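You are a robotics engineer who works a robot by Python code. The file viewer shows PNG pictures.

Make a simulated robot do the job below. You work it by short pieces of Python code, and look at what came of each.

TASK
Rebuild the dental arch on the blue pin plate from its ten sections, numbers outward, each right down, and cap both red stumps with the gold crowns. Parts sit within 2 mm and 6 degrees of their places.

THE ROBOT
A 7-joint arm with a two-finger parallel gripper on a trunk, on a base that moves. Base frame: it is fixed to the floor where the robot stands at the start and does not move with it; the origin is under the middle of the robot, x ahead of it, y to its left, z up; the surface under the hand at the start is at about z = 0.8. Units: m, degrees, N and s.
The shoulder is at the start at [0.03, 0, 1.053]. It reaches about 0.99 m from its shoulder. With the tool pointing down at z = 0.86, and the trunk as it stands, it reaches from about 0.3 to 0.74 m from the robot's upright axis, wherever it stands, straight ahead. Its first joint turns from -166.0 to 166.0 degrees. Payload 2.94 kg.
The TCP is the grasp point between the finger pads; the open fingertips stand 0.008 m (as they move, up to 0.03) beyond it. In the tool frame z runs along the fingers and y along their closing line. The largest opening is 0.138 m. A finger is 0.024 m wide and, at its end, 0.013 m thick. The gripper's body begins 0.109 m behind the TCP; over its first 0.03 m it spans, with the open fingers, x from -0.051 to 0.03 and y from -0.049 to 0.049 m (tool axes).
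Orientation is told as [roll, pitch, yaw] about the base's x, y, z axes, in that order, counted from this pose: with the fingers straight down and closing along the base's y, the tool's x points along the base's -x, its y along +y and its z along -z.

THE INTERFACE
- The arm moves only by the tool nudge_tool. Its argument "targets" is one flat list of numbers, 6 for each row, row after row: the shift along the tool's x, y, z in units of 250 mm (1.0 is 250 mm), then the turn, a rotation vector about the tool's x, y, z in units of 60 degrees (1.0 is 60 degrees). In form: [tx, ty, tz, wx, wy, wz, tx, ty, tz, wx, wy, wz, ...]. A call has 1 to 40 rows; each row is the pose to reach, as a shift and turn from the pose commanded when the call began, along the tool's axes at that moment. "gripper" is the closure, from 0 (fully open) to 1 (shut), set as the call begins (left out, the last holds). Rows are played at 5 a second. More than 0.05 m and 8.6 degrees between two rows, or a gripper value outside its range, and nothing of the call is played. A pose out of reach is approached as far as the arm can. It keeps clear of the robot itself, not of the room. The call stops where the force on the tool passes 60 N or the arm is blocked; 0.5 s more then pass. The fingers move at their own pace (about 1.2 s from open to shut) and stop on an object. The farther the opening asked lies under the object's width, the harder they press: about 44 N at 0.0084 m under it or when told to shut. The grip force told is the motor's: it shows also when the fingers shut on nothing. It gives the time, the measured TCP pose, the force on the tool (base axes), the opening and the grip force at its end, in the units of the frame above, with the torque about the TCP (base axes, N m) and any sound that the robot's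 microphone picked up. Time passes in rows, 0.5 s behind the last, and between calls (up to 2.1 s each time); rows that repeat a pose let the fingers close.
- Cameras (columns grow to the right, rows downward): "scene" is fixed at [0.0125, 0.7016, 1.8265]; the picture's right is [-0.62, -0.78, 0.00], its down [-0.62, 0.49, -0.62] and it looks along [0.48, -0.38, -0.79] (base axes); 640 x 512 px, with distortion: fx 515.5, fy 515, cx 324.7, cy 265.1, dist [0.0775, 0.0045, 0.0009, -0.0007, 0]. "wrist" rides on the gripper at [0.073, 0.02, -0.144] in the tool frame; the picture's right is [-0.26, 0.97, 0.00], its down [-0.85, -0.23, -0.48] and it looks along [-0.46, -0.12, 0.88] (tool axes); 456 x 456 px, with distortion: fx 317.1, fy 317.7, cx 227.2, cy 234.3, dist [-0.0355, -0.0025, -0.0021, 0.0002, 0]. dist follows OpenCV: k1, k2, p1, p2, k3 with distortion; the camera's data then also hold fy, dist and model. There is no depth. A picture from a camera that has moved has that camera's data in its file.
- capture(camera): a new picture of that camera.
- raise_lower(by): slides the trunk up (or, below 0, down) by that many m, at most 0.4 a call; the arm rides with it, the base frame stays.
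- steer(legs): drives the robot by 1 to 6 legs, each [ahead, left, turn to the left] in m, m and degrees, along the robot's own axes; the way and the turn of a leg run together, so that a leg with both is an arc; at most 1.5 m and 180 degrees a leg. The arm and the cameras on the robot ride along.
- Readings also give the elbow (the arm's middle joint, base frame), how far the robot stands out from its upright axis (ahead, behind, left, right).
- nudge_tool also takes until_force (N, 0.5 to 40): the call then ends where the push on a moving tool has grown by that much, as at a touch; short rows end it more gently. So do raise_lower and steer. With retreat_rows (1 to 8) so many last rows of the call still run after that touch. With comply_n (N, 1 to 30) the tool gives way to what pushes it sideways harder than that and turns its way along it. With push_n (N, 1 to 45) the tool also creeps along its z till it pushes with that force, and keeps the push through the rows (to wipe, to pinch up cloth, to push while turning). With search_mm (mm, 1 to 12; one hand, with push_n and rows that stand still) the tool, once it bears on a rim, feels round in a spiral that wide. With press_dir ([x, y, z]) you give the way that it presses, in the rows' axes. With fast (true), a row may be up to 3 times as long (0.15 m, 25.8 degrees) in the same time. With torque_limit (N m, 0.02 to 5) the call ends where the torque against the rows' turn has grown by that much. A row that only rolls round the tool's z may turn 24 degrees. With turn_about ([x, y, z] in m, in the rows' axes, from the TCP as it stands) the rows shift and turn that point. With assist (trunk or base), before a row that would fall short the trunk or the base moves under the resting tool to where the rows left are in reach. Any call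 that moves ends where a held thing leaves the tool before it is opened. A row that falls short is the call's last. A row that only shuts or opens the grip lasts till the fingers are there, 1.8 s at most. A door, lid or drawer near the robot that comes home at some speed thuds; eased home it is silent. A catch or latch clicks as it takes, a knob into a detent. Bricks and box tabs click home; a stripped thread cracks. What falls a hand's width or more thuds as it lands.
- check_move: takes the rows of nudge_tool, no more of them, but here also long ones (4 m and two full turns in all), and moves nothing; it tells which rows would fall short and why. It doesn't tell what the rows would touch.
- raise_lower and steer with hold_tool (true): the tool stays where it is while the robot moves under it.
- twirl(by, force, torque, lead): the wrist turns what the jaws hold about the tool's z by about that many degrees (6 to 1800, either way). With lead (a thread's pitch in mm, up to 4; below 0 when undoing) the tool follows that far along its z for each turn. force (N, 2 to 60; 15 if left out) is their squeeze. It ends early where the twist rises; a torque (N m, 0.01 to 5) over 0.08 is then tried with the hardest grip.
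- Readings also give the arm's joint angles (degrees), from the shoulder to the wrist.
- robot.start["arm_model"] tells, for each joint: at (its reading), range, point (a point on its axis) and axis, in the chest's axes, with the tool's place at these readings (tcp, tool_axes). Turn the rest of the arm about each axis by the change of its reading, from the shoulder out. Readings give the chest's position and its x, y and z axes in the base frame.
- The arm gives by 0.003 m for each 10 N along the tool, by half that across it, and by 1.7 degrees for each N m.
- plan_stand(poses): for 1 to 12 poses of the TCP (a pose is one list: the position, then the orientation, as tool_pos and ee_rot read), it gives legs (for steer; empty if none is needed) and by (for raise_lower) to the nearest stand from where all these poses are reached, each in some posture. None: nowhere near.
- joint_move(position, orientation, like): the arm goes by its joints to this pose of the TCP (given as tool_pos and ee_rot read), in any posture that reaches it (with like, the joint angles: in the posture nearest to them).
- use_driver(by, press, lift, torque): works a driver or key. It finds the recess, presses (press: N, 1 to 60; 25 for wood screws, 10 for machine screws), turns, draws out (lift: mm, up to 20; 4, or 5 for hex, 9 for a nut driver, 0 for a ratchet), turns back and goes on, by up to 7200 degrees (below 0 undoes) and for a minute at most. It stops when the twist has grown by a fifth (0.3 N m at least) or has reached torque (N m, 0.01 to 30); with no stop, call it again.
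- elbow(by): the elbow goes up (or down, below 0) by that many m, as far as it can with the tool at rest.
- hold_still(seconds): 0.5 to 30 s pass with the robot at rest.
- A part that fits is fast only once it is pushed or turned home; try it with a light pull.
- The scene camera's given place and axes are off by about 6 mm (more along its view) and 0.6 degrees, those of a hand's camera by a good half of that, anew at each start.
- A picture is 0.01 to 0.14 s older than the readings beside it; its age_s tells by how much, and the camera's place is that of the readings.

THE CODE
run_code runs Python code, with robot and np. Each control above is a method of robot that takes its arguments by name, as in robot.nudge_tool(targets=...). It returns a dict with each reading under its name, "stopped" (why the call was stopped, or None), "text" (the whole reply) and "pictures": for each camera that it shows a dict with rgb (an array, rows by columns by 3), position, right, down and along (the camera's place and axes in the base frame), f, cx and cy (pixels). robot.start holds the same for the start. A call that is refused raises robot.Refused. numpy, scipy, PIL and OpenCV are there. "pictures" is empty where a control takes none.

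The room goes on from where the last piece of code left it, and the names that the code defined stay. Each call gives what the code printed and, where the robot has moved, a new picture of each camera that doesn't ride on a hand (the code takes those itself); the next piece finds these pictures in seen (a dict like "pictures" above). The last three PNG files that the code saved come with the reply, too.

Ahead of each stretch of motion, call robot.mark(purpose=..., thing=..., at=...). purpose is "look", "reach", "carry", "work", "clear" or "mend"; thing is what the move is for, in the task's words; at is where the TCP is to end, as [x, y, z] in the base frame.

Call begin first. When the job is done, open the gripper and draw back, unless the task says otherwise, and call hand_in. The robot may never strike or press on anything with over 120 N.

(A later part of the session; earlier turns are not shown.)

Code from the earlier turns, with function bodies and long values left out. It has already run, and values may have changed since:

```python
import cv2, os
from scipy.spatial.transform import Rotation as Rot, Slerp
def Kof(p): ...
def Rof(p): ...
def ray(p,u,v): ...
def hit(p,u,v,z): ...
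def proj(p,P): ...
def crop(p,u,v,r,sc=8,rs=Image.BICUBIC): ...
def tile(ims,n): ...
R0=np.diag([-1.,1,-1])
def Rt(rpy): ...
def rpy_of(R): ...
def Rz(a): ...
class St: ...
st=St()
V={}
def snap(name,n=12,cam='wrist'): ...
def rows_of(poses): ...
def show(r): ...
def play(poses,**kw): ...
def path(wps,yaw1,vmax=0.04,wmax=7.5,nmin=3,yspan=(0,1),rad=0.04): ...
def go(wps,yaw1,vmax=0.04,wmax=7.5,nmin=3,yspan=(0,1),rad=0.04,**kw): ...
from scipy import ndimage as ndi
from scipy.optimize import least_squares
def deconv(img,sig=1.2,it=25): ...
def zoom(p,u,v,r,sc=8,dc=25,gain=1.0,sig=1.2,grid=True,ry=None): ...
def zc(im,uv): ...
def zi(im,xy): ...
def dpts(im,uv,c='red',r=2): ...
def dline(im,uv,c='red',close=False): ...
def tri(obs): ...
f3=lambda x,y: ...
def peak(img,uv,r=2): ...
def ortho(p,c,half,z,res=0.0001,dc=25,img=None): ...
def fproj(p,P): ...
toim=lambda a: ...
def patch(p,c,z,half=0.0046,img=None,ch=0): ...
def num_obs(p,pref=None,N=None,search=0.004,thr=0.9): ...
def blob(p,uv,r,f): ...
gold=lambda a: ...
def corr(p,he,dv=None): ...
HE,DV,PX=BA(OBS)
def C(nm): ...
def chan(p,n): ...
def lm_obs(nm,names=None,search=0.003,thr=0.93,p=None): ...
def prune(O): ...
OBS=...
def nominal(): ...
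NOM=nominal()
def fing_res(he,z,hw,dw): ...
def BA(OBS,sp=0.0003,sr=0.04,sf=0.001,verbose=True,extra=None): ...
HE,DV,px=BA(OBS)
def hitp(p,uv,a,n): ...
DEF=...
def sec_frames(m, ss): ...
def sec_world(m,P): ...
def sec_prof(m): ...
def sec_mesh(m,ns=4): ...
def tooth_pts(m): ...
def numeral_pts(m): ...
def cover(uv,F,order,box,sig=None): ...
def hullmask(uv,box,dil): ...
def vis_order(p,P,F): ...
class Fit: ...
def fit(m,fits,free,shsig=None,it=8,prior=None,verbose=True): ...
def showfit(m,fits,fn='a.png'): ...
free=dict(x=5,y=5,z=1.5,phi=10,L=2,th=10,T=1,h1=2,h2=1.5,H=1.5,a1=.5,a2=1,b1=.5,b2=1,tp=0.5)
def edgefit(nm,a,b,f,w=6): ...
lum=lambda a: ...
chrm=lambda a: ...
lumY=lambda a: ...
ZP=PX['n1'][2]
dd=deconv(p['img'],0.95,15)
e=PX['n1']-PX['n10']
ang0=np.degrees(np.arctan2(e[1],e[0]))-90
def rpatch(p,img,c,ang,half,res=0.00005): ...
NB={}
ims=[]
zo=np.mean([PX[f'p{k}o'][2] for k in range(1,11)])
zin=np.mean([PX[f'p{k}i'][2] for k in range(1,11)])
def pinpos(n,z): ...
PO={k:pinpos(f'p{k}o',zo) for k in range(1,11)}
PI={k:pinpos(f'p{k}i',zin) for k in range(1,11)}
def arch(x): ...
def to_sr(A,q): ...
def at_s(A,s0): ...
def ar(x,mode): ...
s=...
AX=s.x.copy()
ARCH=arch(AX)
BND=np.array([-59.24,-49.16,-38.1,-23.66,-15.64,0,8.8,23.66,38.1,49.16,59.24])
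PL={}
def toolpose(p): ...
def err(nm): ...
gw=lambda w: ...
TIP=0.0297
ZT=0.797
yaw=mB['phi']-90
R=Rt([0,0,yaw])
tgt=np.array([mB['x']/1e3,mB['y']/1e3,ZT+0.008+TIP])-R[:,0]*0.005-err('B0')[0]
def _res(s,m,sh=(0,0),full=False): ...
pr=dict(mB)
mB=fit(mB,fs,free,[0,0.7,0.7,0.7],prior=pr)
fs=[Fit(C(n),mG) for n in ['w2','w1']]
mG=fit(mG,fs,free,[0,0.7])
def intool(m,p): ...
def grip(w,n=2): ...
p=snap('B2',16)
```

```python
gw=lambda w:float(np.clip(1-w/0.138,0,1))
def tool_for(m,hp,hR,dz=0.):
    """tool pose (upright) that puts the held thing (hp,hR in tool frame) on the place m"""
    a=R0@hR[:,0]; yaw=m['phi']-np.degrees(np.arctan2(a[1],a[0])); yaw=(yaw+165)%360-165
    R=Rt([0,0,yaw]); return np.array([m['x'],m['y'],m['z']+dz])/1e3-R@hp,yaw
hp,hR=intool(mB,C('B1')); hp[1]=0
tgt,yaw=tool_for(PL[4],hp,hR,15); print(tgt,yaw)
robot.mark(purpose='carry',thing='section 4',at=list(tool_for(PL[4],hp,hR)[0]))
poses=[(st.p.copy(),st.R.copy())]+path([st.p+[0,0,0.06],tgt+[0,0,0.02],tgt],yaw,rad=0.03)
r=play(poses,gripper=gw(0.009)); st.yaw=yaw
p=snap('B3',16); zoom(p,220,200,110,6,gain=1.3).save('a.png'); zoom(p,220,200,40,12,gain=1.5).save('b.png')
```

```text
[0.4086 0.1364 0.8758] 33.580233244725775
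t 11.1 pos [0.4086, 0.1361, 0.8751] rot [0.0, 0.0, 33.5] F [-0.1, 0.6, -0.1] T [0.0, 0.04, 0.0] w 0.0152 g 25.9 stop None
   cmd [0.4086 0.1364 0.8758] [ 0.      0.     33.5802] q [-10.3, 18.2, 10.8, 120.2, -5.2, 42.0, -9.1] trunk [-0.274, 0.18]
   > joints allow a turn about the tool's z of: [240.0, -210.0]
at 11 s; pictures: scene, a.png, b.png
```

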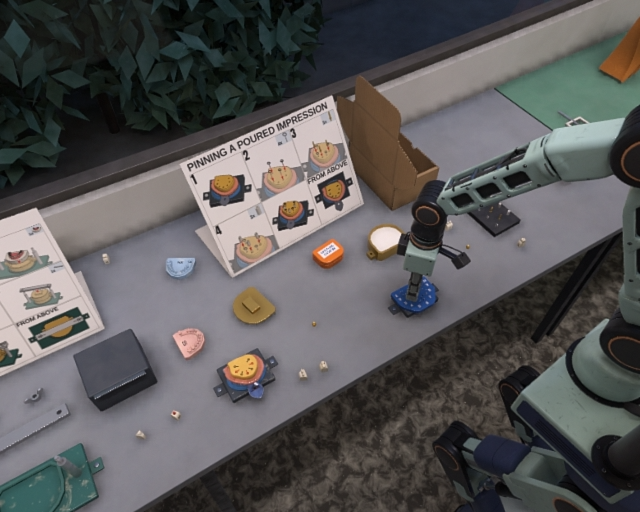

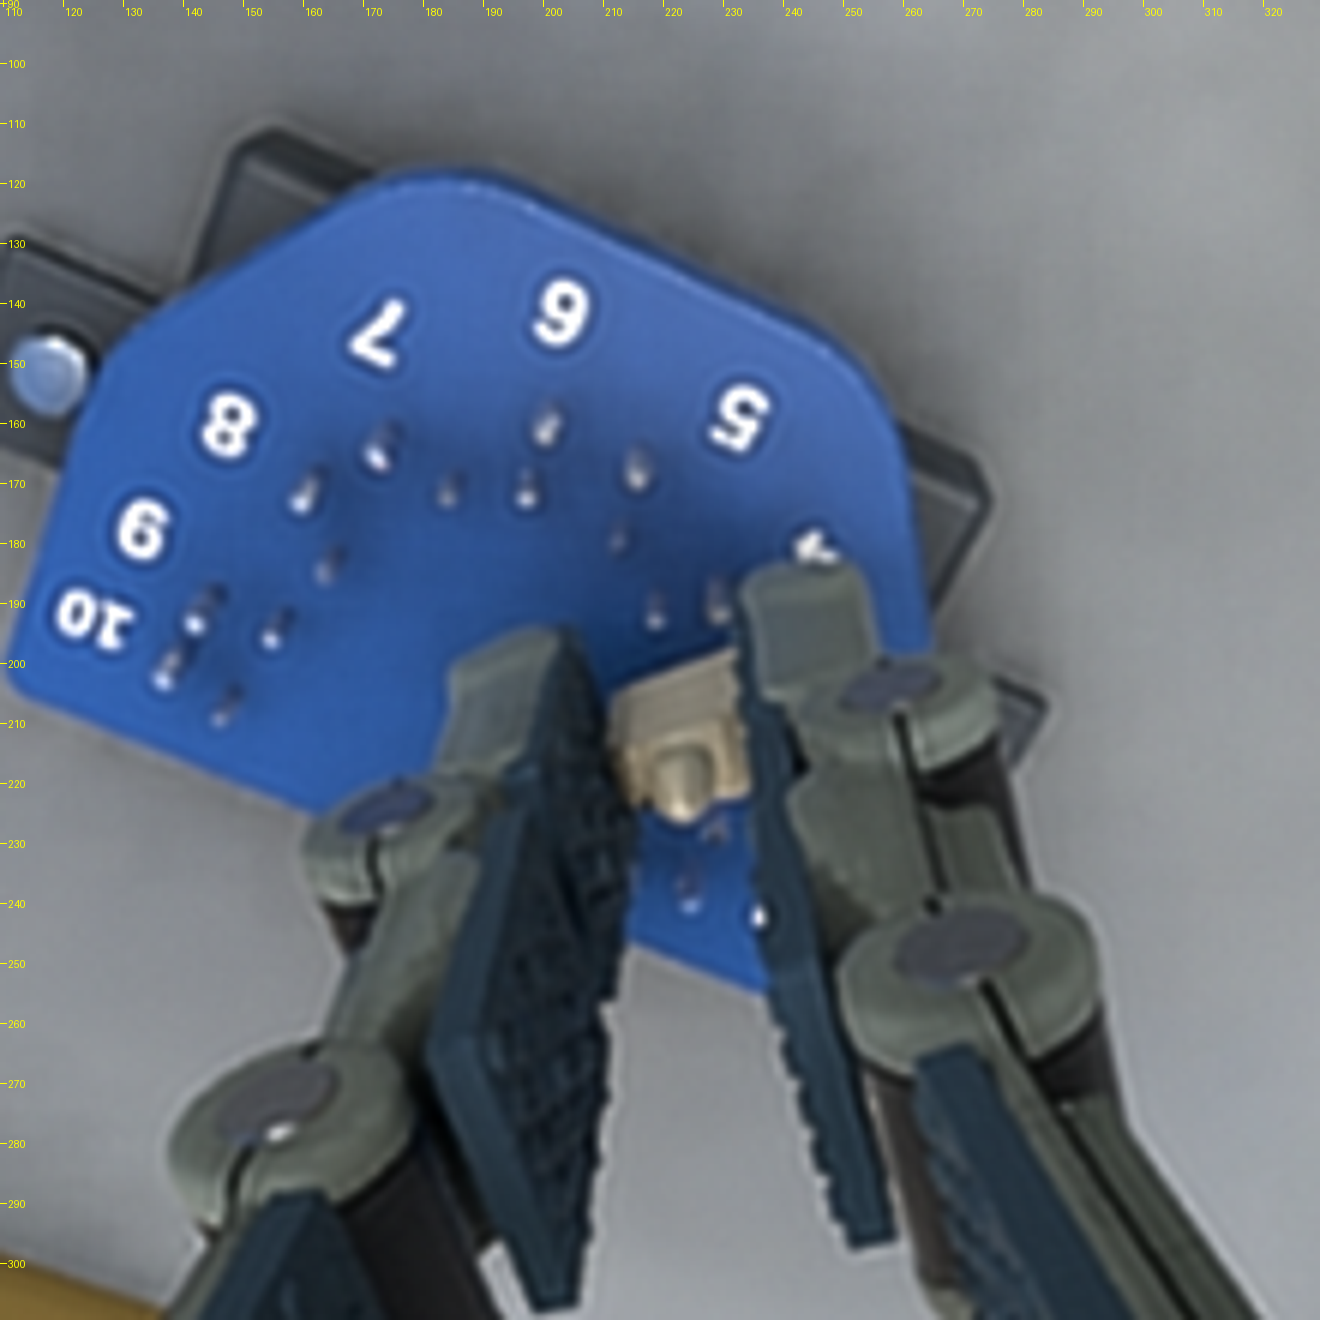

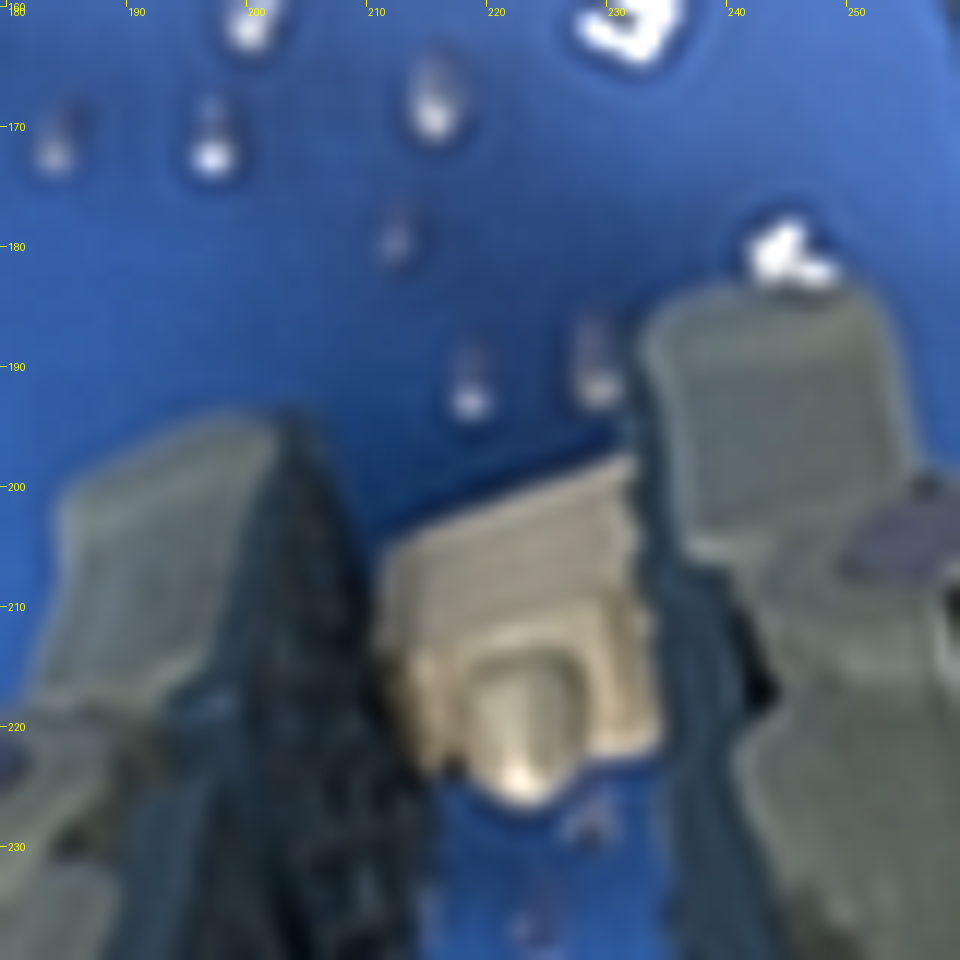

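```python
p=snap('B4',8)
print(np.abs(V['B4']['img']/V['B4']['img'].mean()-V['B3']['img']/V['B3']['img'].mean())[180:240,200:245].max())
SHP=dict(T=15.1,h1=13.7,h2=16.0,H=18.4,a1=1.08,b1=1.08,a2=2.8,b2=2.8,tp=0.05)
for k in PL: PL[k].update(SHP)
def toolcam(nm):
    """picture with the camera placed in an upright tool frame (world axes at yaw 0, origin TCP)"""
    pt=corr(NOM,HE); q=dict(V[nm]); q['f'],q['fy']=pt['f'],pt['fy']; q['position']=R0@pt['position']; q['right'],q['down'],q['along']=(R0@Rof(pt)).T; return q
def hand_m(k,hp,hR):
    m=dict(PL[k]); m['x'],m['y'],m['z']=R0@hp*1e3; a=R0@hR[:,0]; m['phi']=np.degrees(np.arctan2(a[1],a[0])); return m
def m_hand(m): return R0@np.array([m['x'],m['y'],m['z']])/1e3,R0@Rz(m['phi'])@Rot.from_rotvec([m['tx'],m['ty'],0],degrees=True).as_matrix()
def HFit(nm,m,w=None,**kw):
    q=toolcam(nm); w=(w or V[nm]['rd']['gripper_width'])/2-0.00015; T=0.0293
    L=fproj(q,np.array([[-.012,-w,-T],[.012,-w,-T],[.012,-w,-T+.03],[-.012,-w-.01,-T+.03],[-.012,-w-.01,-T]]))
    Rr=fproj(q,np.array([[-.012,w,-T],[.012,w,-T],[.012,w,-T+.03],[-.012,w,-T+.03],[-.012,w+.012,-T+.03],[-.012,w+.012,-T]]))
    hull=lambda a:cv2.convexHull(a.astype(np.float32))[:,0].astype(float)
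    f=Fit(q,m,masks=[hull(Rr)+[3.2,0],fproj(q,np.array([[-.012,-w-.0025,-T],[-.012,-w-.0025,-T+.03],[-.012,-w-.01,-T+.03],[-.012,-w-.01,-T]]))],band=4,**kw); f.back=[hull(L)]; f.front=[hull(Rr)]; return f
m2=hand_m(4,hp,hR); m2['tR']=3.3
f2=HFit('B2',m2); m2=fit(m2,[f2],dict(x=2,y=1,phi=5,tx=3,ty=1))
m3=dict(m2); m3['x']+=7
for i in range(2):
    f_=HFit('B3',m3); m3=fit(m3,[f_],dict(x=5,y=1,z=1,phi=5,tx=8,ty=1),prior=dict(m2,x=m3['x']))
tile([f2.show(m2),f_.show(m3)],2).save('a.png')
o=lm_obs('B3',[f'n{k}' for k in range(1,11)]); print([(x[1],x[4]) for x in o])
```

```text
0.013633788
rms 3.02 x=-4.38(0.04) y=0.08(0.06) phi=92.43(0.22) tx=-0.81(0.18) ty=-1.30(0.31) []
rms 4.20 x=3.30(0.17) y=0.86(0.09) z=-38.60(0.39) phi=91.57(0.27) tx=-3.06(0.14) ty=-3.61(0.31) []
rms 4.28 x=3.30(0.17) y=0.86(0.09) z=-38.60(0.38) phi=91.57(0.27) tx=-3.06(0.14) ty=-3.61(0.33) []
[('n5', 0.993), ('n6', 0.995), ('n7', 0.996), ('n8', 0.997), ('n9', 0.996), ('n10', 0.992)]
at 11 s; pictures: a.png
```

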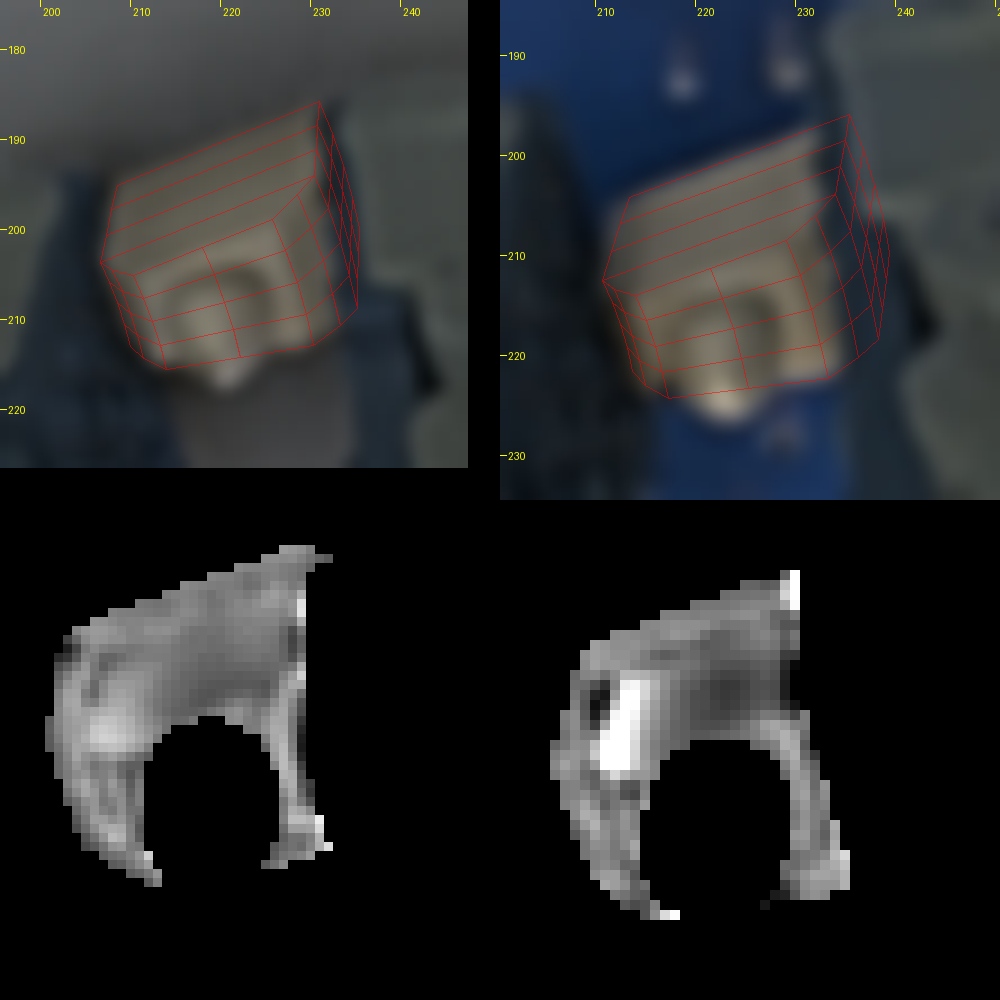

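```python
r=robot.hold_still(seconds=0.5); st.last=r; show(r)
p=snap('B5',12)
tile([zoom(V[n],222,208,25,12,gain=1.6) for n in ('B2','B3','B5')],3).save('a.png')
def flow(a,b,box=(212,198,232,226)):
    A=lumY(V[a]['img']).astype(np.float32); B=lumY(V[b]['img']).astype(np.float32)
    W=np.array([[1,0,box[0]],[0,1,box[1]]],np.float32)
    cc,W=cv2.findTransformECC(A[box[1]:box[3],box[0]:box[2]],B,W,cv2.MOTION_TRANSLATION,(3,100,1e-6),None,1); return cc,W[:,2]-box[:2]
print(flow('B3','B5'),flow('B3','B5',(160,130,215,155)))
```

```text
t 11.6 pos [0.4087, 0.1361, 0.8752] rot [0.1, -0.1, 33.5] F [-0.2, -0.2, -0.3] T [0.03, -0.01, -0.03] w 0.0152 g 25.4 stop None
   cmd [0.4086 0.1364 0.8758] [ 0.      0.     33.5802] q [-10.2, 18.1, 10.9, 120.3, -5.0, 41.9, -9.2] trunk [-0.274, 0.18]
   > mean force: [0.57, -0.32, -0.11]
(0.9972412344349355, array([-0.041 , -0.0276])) (0.9977660559214253, array([-0.5016, -0.8118]))
at 12 s; pictures: scene, a.png
```

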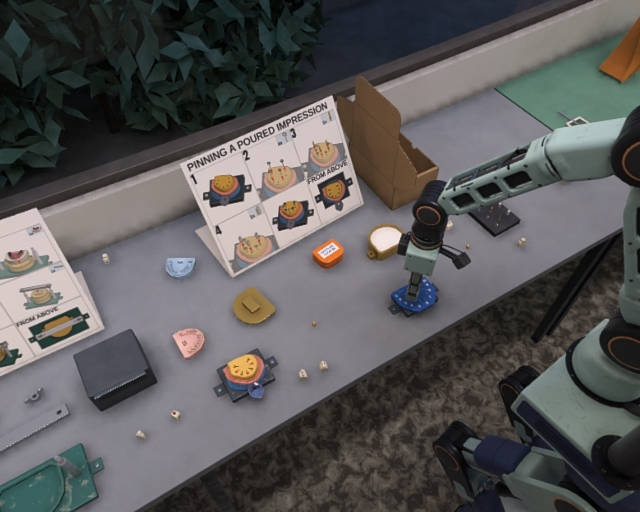

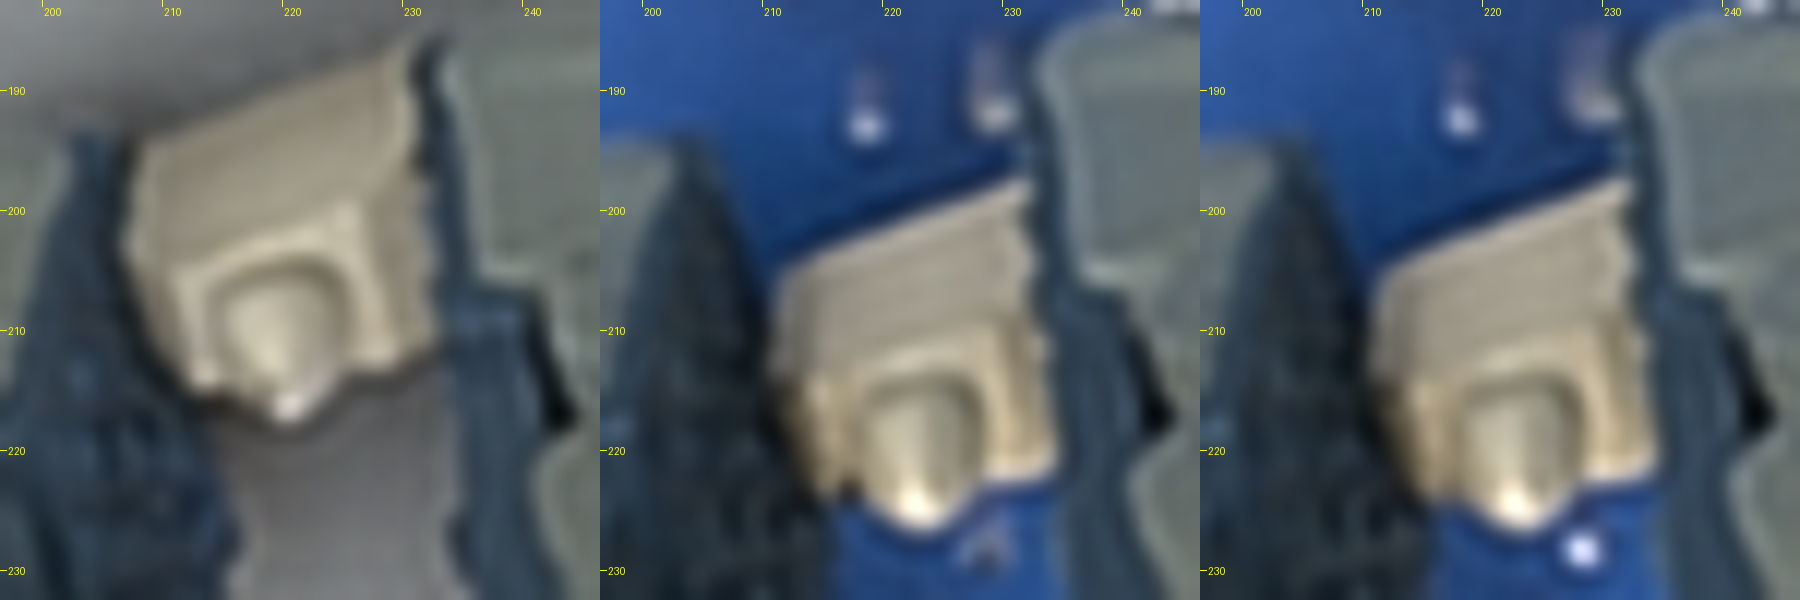

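```python
def _res(s,m,sh=(0,0),full=False):
    P,F,adj=s.mesh(m); uv=fproj(s.p,P)+sh; order=vis_order(s.p,P,F); nf=len(F); F=list(F)
    back=getattr(s,'back',[]); front=getattr(s,'front',[]); ob=[]; of=[]
    for lst,o in ((back,ob),(front,of)):
        for q in lst: o.append(len(F)); F.append(list(range(len(uv),len(uv)+len(q)))); uv=np.r_[uv,q]
    A=cover(uv,F,ob+order+of,s.box,s.sig); tot=A.sum(0); sec=A[:nf].sum(0)
    h,w=tot.shape; yy,xx=np.mgrid[:h,:w].astype(np.float32); x=xx/w*2-1; y=yy/h*2-1
    if not hasattr(s,'aoimg'):
        s.aoimg=cv2.GaussianBlur(sec,(0,0),3.5)
        ft=hullmask(uv[:len(P)][P[:,2]<P[:,2].min()+0.0015],s.box,0).astype(np.float32); s.ao2=cv2.GaussianBlur(ft,(0,0),2.); s.ao3=cv2.GaussianBlur(ft,(0,0),5.)
        G=lambda n:(lambda g:(g/g.sum(1,keepdims=True)).astype(np.float32))(np.exp(-.5*((np.arange(n)[:,None]-np.arange(n))/0.95)**2))
        s.Gh,s.Gw=G(h),G(w); s.Y=lumY(s.I)[s.M]; s.Cr=chrm(s.I)[s.M]
        inn=sec[s.M]>0.97; out=tot[s.M]<0.02
        s.rho=getattr(s,'rho',None) or (np.median((s.Cr/s.Y)[inn]) if inn.sum()>60 else 0.165); s.rb=np.median((s.Cr/s.Y)[out]) if out.any() else -0.05
        s.mod=[]
        if back:
            d=ndi.distance_transform_edt(A[nf]<0.5); s.mod=[np.exp(-d/2.5),np.exp(-d/7),np.exp(-d/4)*y]
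    ao=s.aoimg; B=np.stack([(1-tot)*k for k in (1,x,y,x*y,x*x,y*y,ao,ao*x,ao*y,s.ao2,s.ao3)])
    Md=np.array([sec*k for k in s.mod]).reshape(-1,h,w); nm=nf+len(Md)
    AB=np.r_[A[:nf],Md,B]; D1=AB[:,s.M].T; D2=(s.Gh@AB@s.Gw.T)[:,s.M].T; n=D1.shape[1]
    ex=np.c_[D2[:,nm:nm+3],D2[:,:nf].sum(1)]; wc=2.5 if s.rb>-0.3 else 0.6
    Rg=np.zeros((len(adj)+nm+11,n+4))
    for i,(a,b) in enumerate(adj):
        k=0.5 if b-a>1 else 0.12; Rg[i,a]=k; Rg[i,b]=-k
    Rg[len(adj):len(adj)+nf,:nf]=0.02*(np.eye(nf)-1/nf); Rg[len(adj)+nf:len(adj)+nm,nf:nm]=0.12*np.eye(nm-nf); Rg[-11:-1,n-10:n]=0.03*np.eye(10); Rg[-1,-1]=10
    D=np.r_[np.c_[D1,np.zeros((len(D1),4))],wc*np.c_[D2*np.r_[[s.rho]*nm,[s.rb]*11],ex],Rg]; b=np.r_[s.Y,wc*s.Cr,np.zeros(len(Rg))]
    reg=np.full(D.shape[1],1e-7)
    if len(F)>nf:
        X=np.concatenate([A[nf:],A[nf:]*y,A[nf:]*ao]); X1=X[:,s.M].T; X2=(s.Gh@X@s.Gw.T)[:,s.M].T; Z=0*X1
        D=np.c_[D,np.r_[np.c_[X1,Z],np.c_[Z,wc*X2],np.zeros((len(Rg),2*len(X)))]]; reg=np.r_[reg,np.full(2*len(X),3e-3)]
    c=np.linalg.solve(D.T@D+np.diag(reg),D.T@b); r=D@c-b
    if full:
        E=np.zeros(s.M.shape); E[s.M]=r[:len(s.Y)]; return E
    return r*s.wt/3.
Fit.res=_res
m2=hand_m(4,hp,hR); m2['tR']=3.3
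f2=HFit('B2',m2); m2=fit(m2,[f2],dict(x=2,y=1,phi=5,tx=3))
for z in (-36.6,-37.6,-38.6,-39.6):
    m3=dict(m2,x=2.6+(-36.6-z)*0.42,z=z,tx=-4); f_=HFit('B5',m3); m3=fit(m3,[f_],dict(x=5,y=1,phi=5,tx=8)); print(z,m3['cost'])
tile([f2.show(m2),f_.show(m3)],2).save('a.png')
NN=[f'n{k}' for k in range(1,11)]
def locate(nm,names=NN,thr=0.965,verbose=True):
    o=lm_obs(nm,names,thr=thr); X=np.array([PX[x[1]] for x in o]); uv=np.array([x[2] for x in o]); sg=np.array([0.08 if x[4]>0.985 else 0.25 for x in o])[:,None]
    f=lambda d:np.r_[((fproj(corr(V[nm],HE,d*1e-3),X)-uv)/sg).ravel(),d[:2]/1.0,d[2]/0.4,d[3:]/(np.radians(0.08)*1e3)]
    s=least_squares(f,np.zeros(6),loss='soft_l1',f_scale=2); DV[nm]=s.x*1e-3
    if verbose: print(nm,[(x[1],x[4]) for x in o],'dv',s.x[:3].round(2),np.degrees(s.x[3:]*1e-3).round(2),'rms',(s.fun[:-6].reshape(-1,2)*sg).std().round(3))
    return o
o=locate('B3'); o=locate('B5'); print(err('B3'),err('B5'))
im=zoom(V['B5'],185,180,60,10,gain=1.4)
for k in range(1,11):
    for q,z in ((PO[k],zo),(PI[k],zin)): dline(im,fproj(C('B5'),np.array([[*q/1e3,ZP],[*q/1e3,z]])))
im.save('b.png')
```

```text
rms 1.98 x=-4.39(0.04) y=-0.40(0.04) phi=91.16(0.30) tx=-0.33(0.21) []
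rms 2.33 x=2.59(0.03) y=-0.06(0.05) phi=90.56(0.25) tx=-3.32(0.17) []
-36.6 623.3055696591903
rms 2.18 x=2.98(0.03) y=-0.29(0.05) phi=90.36(0.26) tx=-3.18(0.19) []
-37.6 570.2043324952604
rms 2.16 x=3.38(0.03) y=-0.42(0.05) phi=90.65(0.25) tx=-2.84(0.19) []
-38.6 546.6815384949826
rms 2.17 x=3.76(0.03) y=-0.58(0.05) phi=90.48(0.24) tx=-2.44(0.17) []
-39.6 543.2410842634683
B3 [('n5', 0.993), ('n6', 0.995), ('n7', 0.996), ('n8', 0.997), ('n9', 0.996), ('n10', 0.992)] dv [-0.63 -0.42  1.16] [-0.03 -0.03 -0.08] rms 0.037
B5 [('n5', 0.991), ('n6', 0.994), ('n7', 0.996), ('n8', 0.995), ('n9', 0.994), ('n10', 0.99)] dv [-0.53 -1.88 -0.19] [-0.01  0.04 -0.07] rms 0.028
(array([-0.0005, -0.0016,  0.0006]), array([-0.028 , -0.0381, -0.1021])) (array([-0.0001, -0.0013,  0.0005]), array([ 0.1392, -0.1136, -0.0831]))
at 12 s; pictures: a.png, b.png
```

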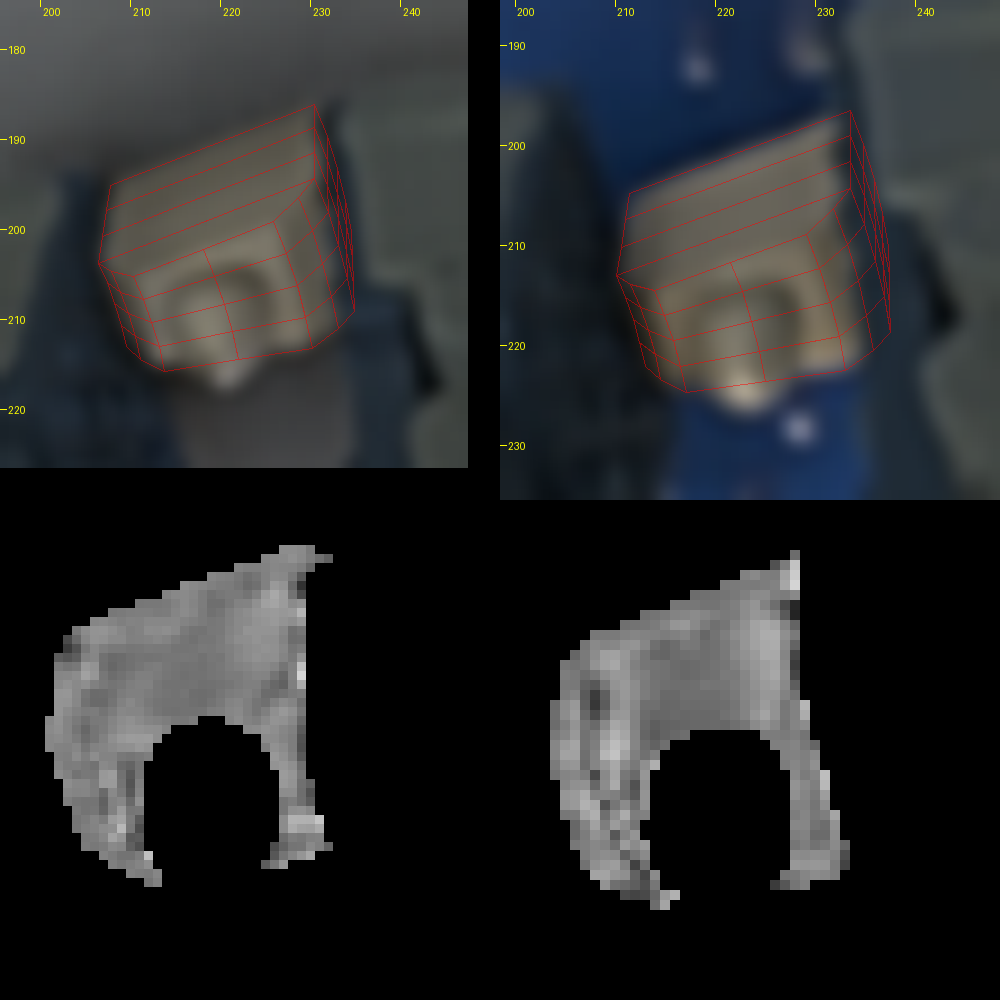

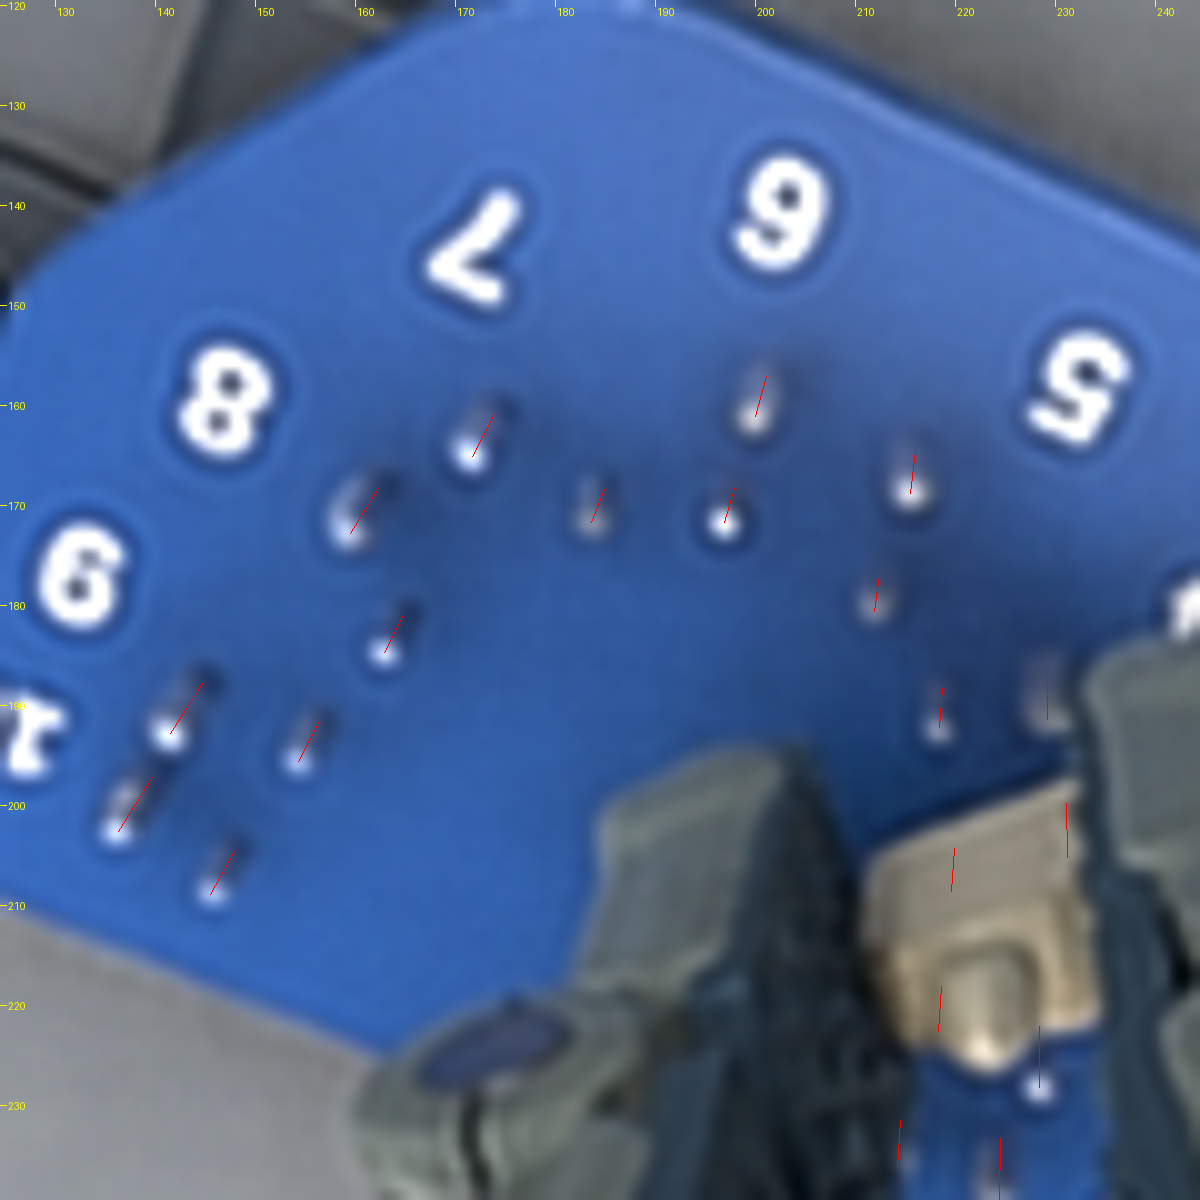

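```python
def aim(nm,hp,hR,m,dz,dt=0.,dr=0.,tilt=True):
    """command pose that brings the held thing to place m (+dz, tangential dt, radial dr in mm), by the error seen in picture nm"""
    t,R=toolpose(C(nm)); Rm=Rz(m['phi'])
    Rd=Rm@hR.T if tilt else Rt([0,0,tool_for(m,hp,hR)[1]])
    pd=(np.array([m['x'],m['y'],m['z']])+Rm@[dr,dt,dz])/1e3-Rd@hp
    e=Rot.from_matrix(R@V[nm]['cmd_R'].T).as_rotvec()*[0,0,1]
    return pd-(t-V[nm]['cmd_p']),Rot.from_rotvec(-e).as_matrix()@Rd
def off(nm,hp,hR,m):
    t,R=toolpose(C(nm)); Rm=Rz(m['phi'])
    d=Rm.T@((t+R@hp)*1e3-[m['x'],m['y'],m['z']]); a=Rot.from_matrix(Rm.T@R@hR).as_rotvec(degrees=True)
    print(nm,'offset radial,tang,z',d.round(2),'rot',a.round(2)); return d,a
def line(p1,R1,n,hold=0,p0=None,R0_=None):
    p0=st.p if p0 is None else p0; Ra=st.R if R0_ is None else R0_
    sl=Slerp([0,1],Rot.from_matrix([Ra,R1])); return [(p0+(p1-p0)*t,sl(t).as_matrix()) for t in list(np.linspace(0,1,n+1)[1:])+[1.]*hold]
m3.update(x=3.3,y=-0.35,z=-38.4,phi=90.5,tx=-3.2)
hp,hR=m_hand(m3); off('B5',hp,hR,PL[4])
r=play(line(*aim('B5',hp,hR,PL[4],12),3,2))
snap('B6',12); locate('B6'); off('B6',hp,hR,PL[4]); print(err('B6'))
zoom(V['B6'],220,200,40,12,gain=1.5).save('b.png')
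```

```text
B5 offset radial,tang,z [-1.31 -7.29 13.68] rot [-3.37 -0.07  0.51]
t 12.7 pos [0.4038, 0.1348, 0.8742] rot [0.1, 3.3, 33.2] F [0.5, 0.0, 0.3] T [-0.01, 0.01, 0.0] w 0.0152 g 25.0 stop None
   cmd [0.4036 0.1348 0.8742] [-0.028   3.1999 33.0649] q [-11.1, 19.7, 10.6, 118.3, -5.7, 45.7, -7.9] trunk [-0.274, 0.18]
   > mean force: [-0.78, -0.15, 0.16]
   > joints allow a turn about the tool's z of: [240.0, -210.0]
B6 [('n5', 0.987), ('n6', 0.994), ('n7', 0.996), ('n8', 0.996), ('n9', 0.995), ('n10', 0.989)] dv [ 0.17 -1.44 -0.67] [-0.    0.03 -0.05] rms 0.029
B6 offset radial,tang,z [ 0.62 -0.38 12.14] rot [ 0.07 -0.25  0.17]
(array([-0.    , -0.0007,  0.0006]), array([0.1661, 0.1996, 0.0918]))
at 13 s; pictures: scene, b.png
```

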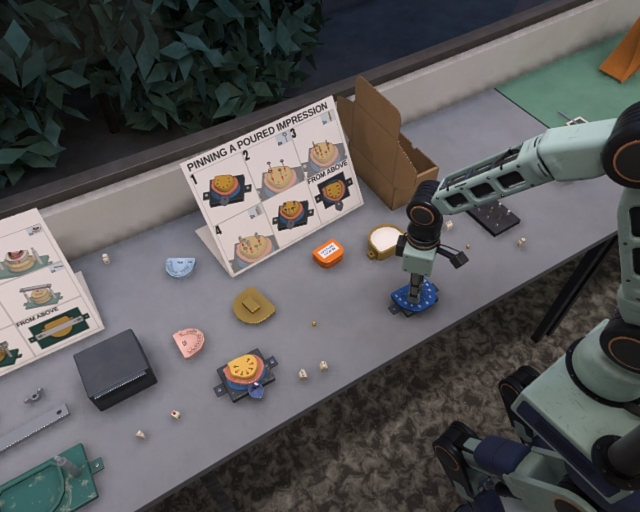

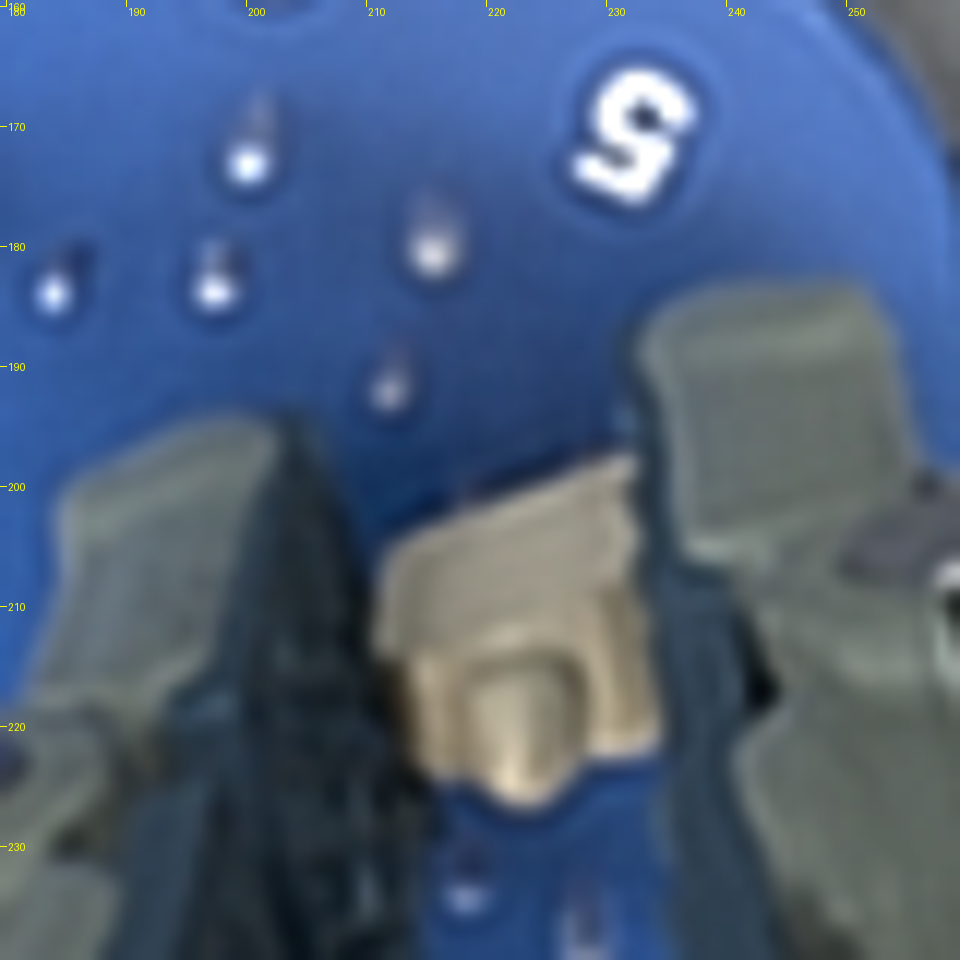

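```python
p1,R1=aim('B6',hp,hR,PL[4],11); p2,_=aim('B6',hp,hR,PL[4],-1.5)
r=play(line(p1,R1,1)+line(p2,R1,10,p0=p1,R0_=R1),until_force=4)
snap('B7',12); locate('B7'); off('B7',hp,hR,PL[4]); print(flow('B6','B7'))
zoom(V['B7'],220,200,40,12,gain=1.5).save('b.png')
```

```text
t 15.7 pos [0.4039, 0.1342, 0.8614] rot [0.1, 3.2, 33.2] F [0.2, 0.0, 0.6] T [0.0, 0.0, 0.0] w 0.0152 g 25.1 stop stopped in row 11: the force on the tool changed by as much as was asked; the commanded pose now lies on the row's line, as far along as the tool got
   cmd [0.4039 0.1342 0.8614] [ 0.1  3.2 33.2] q [-11.3, 21.0, 10.3, 119.0, -6.2, 43.7, -7.6] trunk [-0.274, 0.18]
   > joints allow a turn about the tool's z of: [240.0, -210.0]
   > stopped in row 11: the force on the tool changed by as much as was asked; the commanded pose now lies on the row's line, as far along as the tool got
B7 [('n5', 0.978), ('n6', 0.994), ('n7', 0.996), ('n8', 0.995), ('n9', 0.993), ('n10', 0.991)] dv [-0.74 -0.74  0.22] [-0.02 -0.01 -0.03] rms 0.04
B7 offset radial,tang,z [ 0.16  0.15 -0.68] rot [ 0.03 -0.14  0.12]
(0.9514784115894357, array([0.1424, 0.5449]))
at 16 s; pictures: scene, b.png
```

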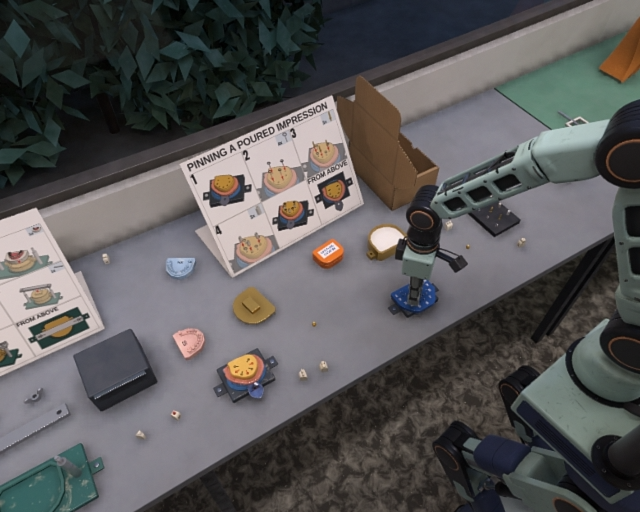

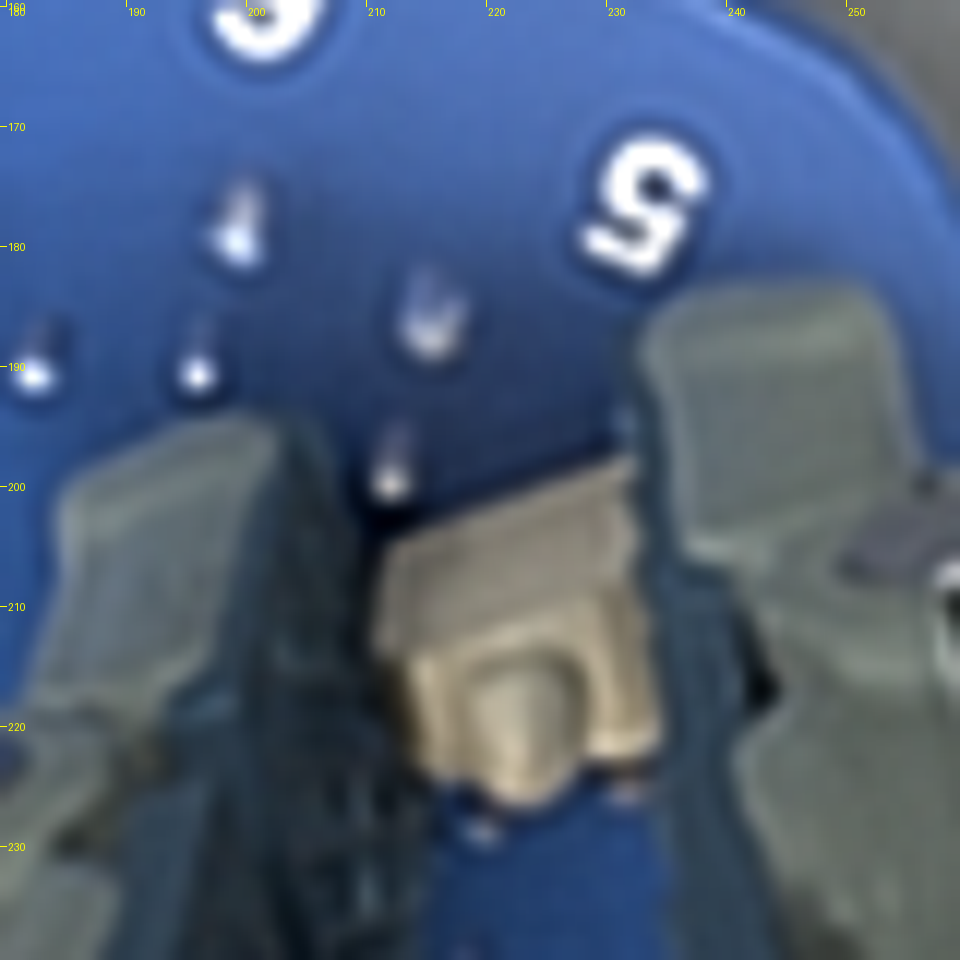

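```python
robot.mark(purpose='work',thing='section 4',at=list(st.p))
r=play(line(st.p+[0,0,-0.0035],st.R,2,1))
snap('B8',12); locate('B8'); off('B8',hp,hR,PL[4]); print(flow('B7','B8'))
zoom(V['B8'],220,200,40,12,gain=1.5).save('b.png')
```

```text
t 16.4 pos [0.4039, 0.1342, 0.8613] rot [0.1, 3.2, 33.2] F [-0.4, -0.1, 7.9] T [-0.04, 0.05, 0.03] w 0.0152 g 25.3 stop None
   cmd [0.4039 0.1342 0.8579] [ 0.1  3.2 33.2] q [-11.3, 21.1, 10.3, 118.9, -6.2, 43.6, -7.5] trunk [-0.274, 0.18]
   > joints allow a turn about the tool's z of: [240.0, -210.0]
B8 [('n5', 0.978), ('n6', 0.995), ('n7', 0.995), ('n8', 0.995), ('n9', 0.994), ('n10', 0.991)] dv [-0.77 -0.71  0.27] [-0.03 -0.01 -0.02] rms 0.044
B8 offset radial,tang,z [ 0.17  0.15 -0.69] rot [ 0.01 -0.11  0.13]
(0.9994425638921662, array([0.017 , 0.0005]))
at 16 s; pictures: scene, b.png
```

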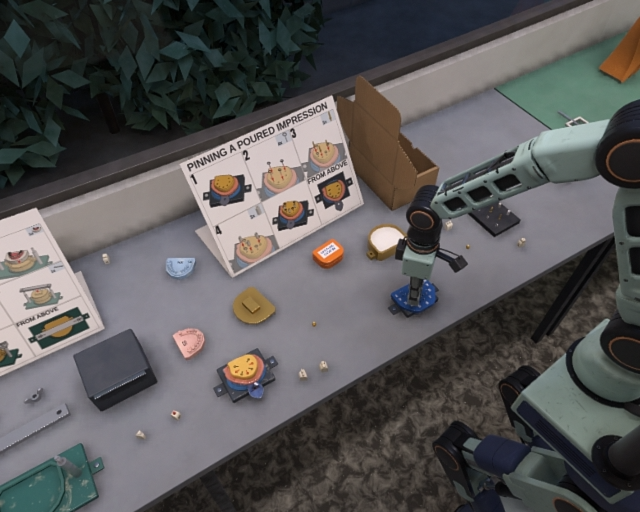

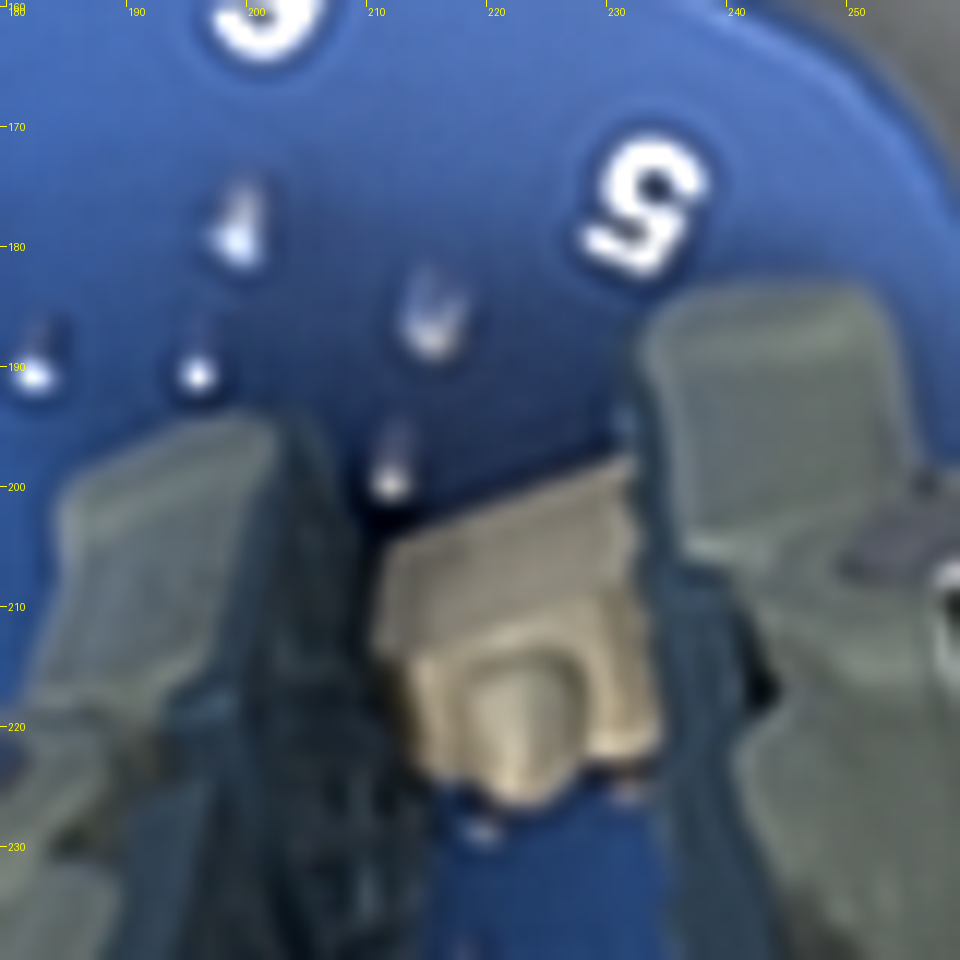

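```python
r=play(line(st.p+[0,0,0.0052],st.R,2,3))
snap('B9',8); locate('B9'); off('B9',hp,hR,PL[4]); print(flow('B8','B9'))
```

```text
t 17.5 pos [0.4036, 0.134, 0.8639] rot [0.2, 3.1, 33.3] F [1.4, 1.3, -1.2] T [0.08, -0.02, 0.04] w 0.0152 g 25.5 stop None
   cmd [0.4039 0.1342 0.8631] [ 0.1  3.2 33.2] q [-11.1, 20.7, 10.4, 119.1, -6.0, 43.8, -7.8] trunk [-0.274, 0.18]
   > mean force: [1.07, 1.82, -0.61]
   > joints allow a turn about the tool's z of: [240.0, -210.0]
B9 [('n5', 0.982), ('n6', 0.994), ('n7', 0.996), ('n8', 0.995), ('n9', 0.994), ('n10', 0.989)] dv [-0.96 -0.38  0.26] [-0.01  0.   -0.07] rms 0.037
B9 offset radial,tang,z [0.13 0.2  1.31] rot [-0.23 -0.3   0.19]
(0.9849209782259757, array([-0.0853, -0.2146]))
at 18 s; pictures: scene
```

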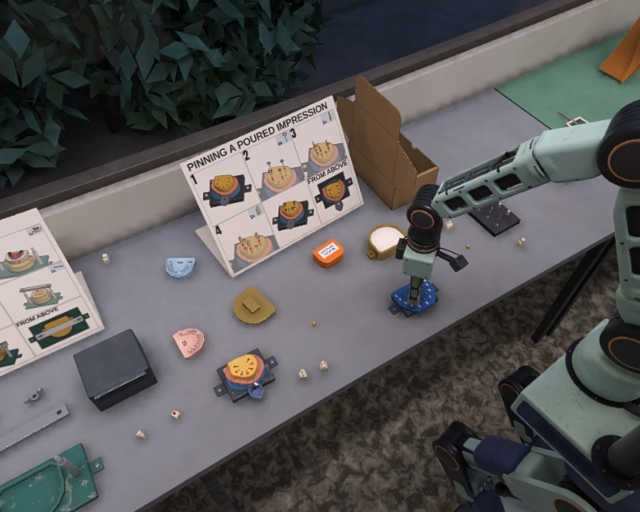

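```python
r=play(line(st.p+[0,0,-0.0095],st.R,4,2))
snap('B10',8); locate('B10'); off('B10',hp,hR,PL[4]); print(flow('B8','B10'))
```

```text
t 18.8 pos [0.4038, 0.1342, 0.8614] rot [0.1, 3.1, 33.3] F [-1.9, -0.4, 17.3] T [-0.05, 0.07, -0.03] w 0.0152 g 25.5 stop None
   cmd [0.4039 0.1342 0.8536] [ 0.1  3.2 33.2] q [-11.3, 21.2, 10.3, 118.8, -6.2, 43.6, -7.5] trunk [-0.274, 0.18]
   > mean force: [-2.23, -0.3, 18.4]
   > joints allow a turn about the tool's z of: [240.0, -210.0]
B10 [('n5', 0.978), ('n6', 0.993), ('n7', 0.996), ('n8', 0.995), ('n9', 0.994), ('n10', 0.99)] dv [-0.74 -1.37 -0.12] [-0.01  0.02 -0.05] rms 0.043
B10 offset radial,tang,z [ 0.   -0.04 -0.72] rot [-0.13 -0.08  0.12]
(0.9959289137353142, array([0.0391, 0.0581]))
at 19 s; pictures: scene
```

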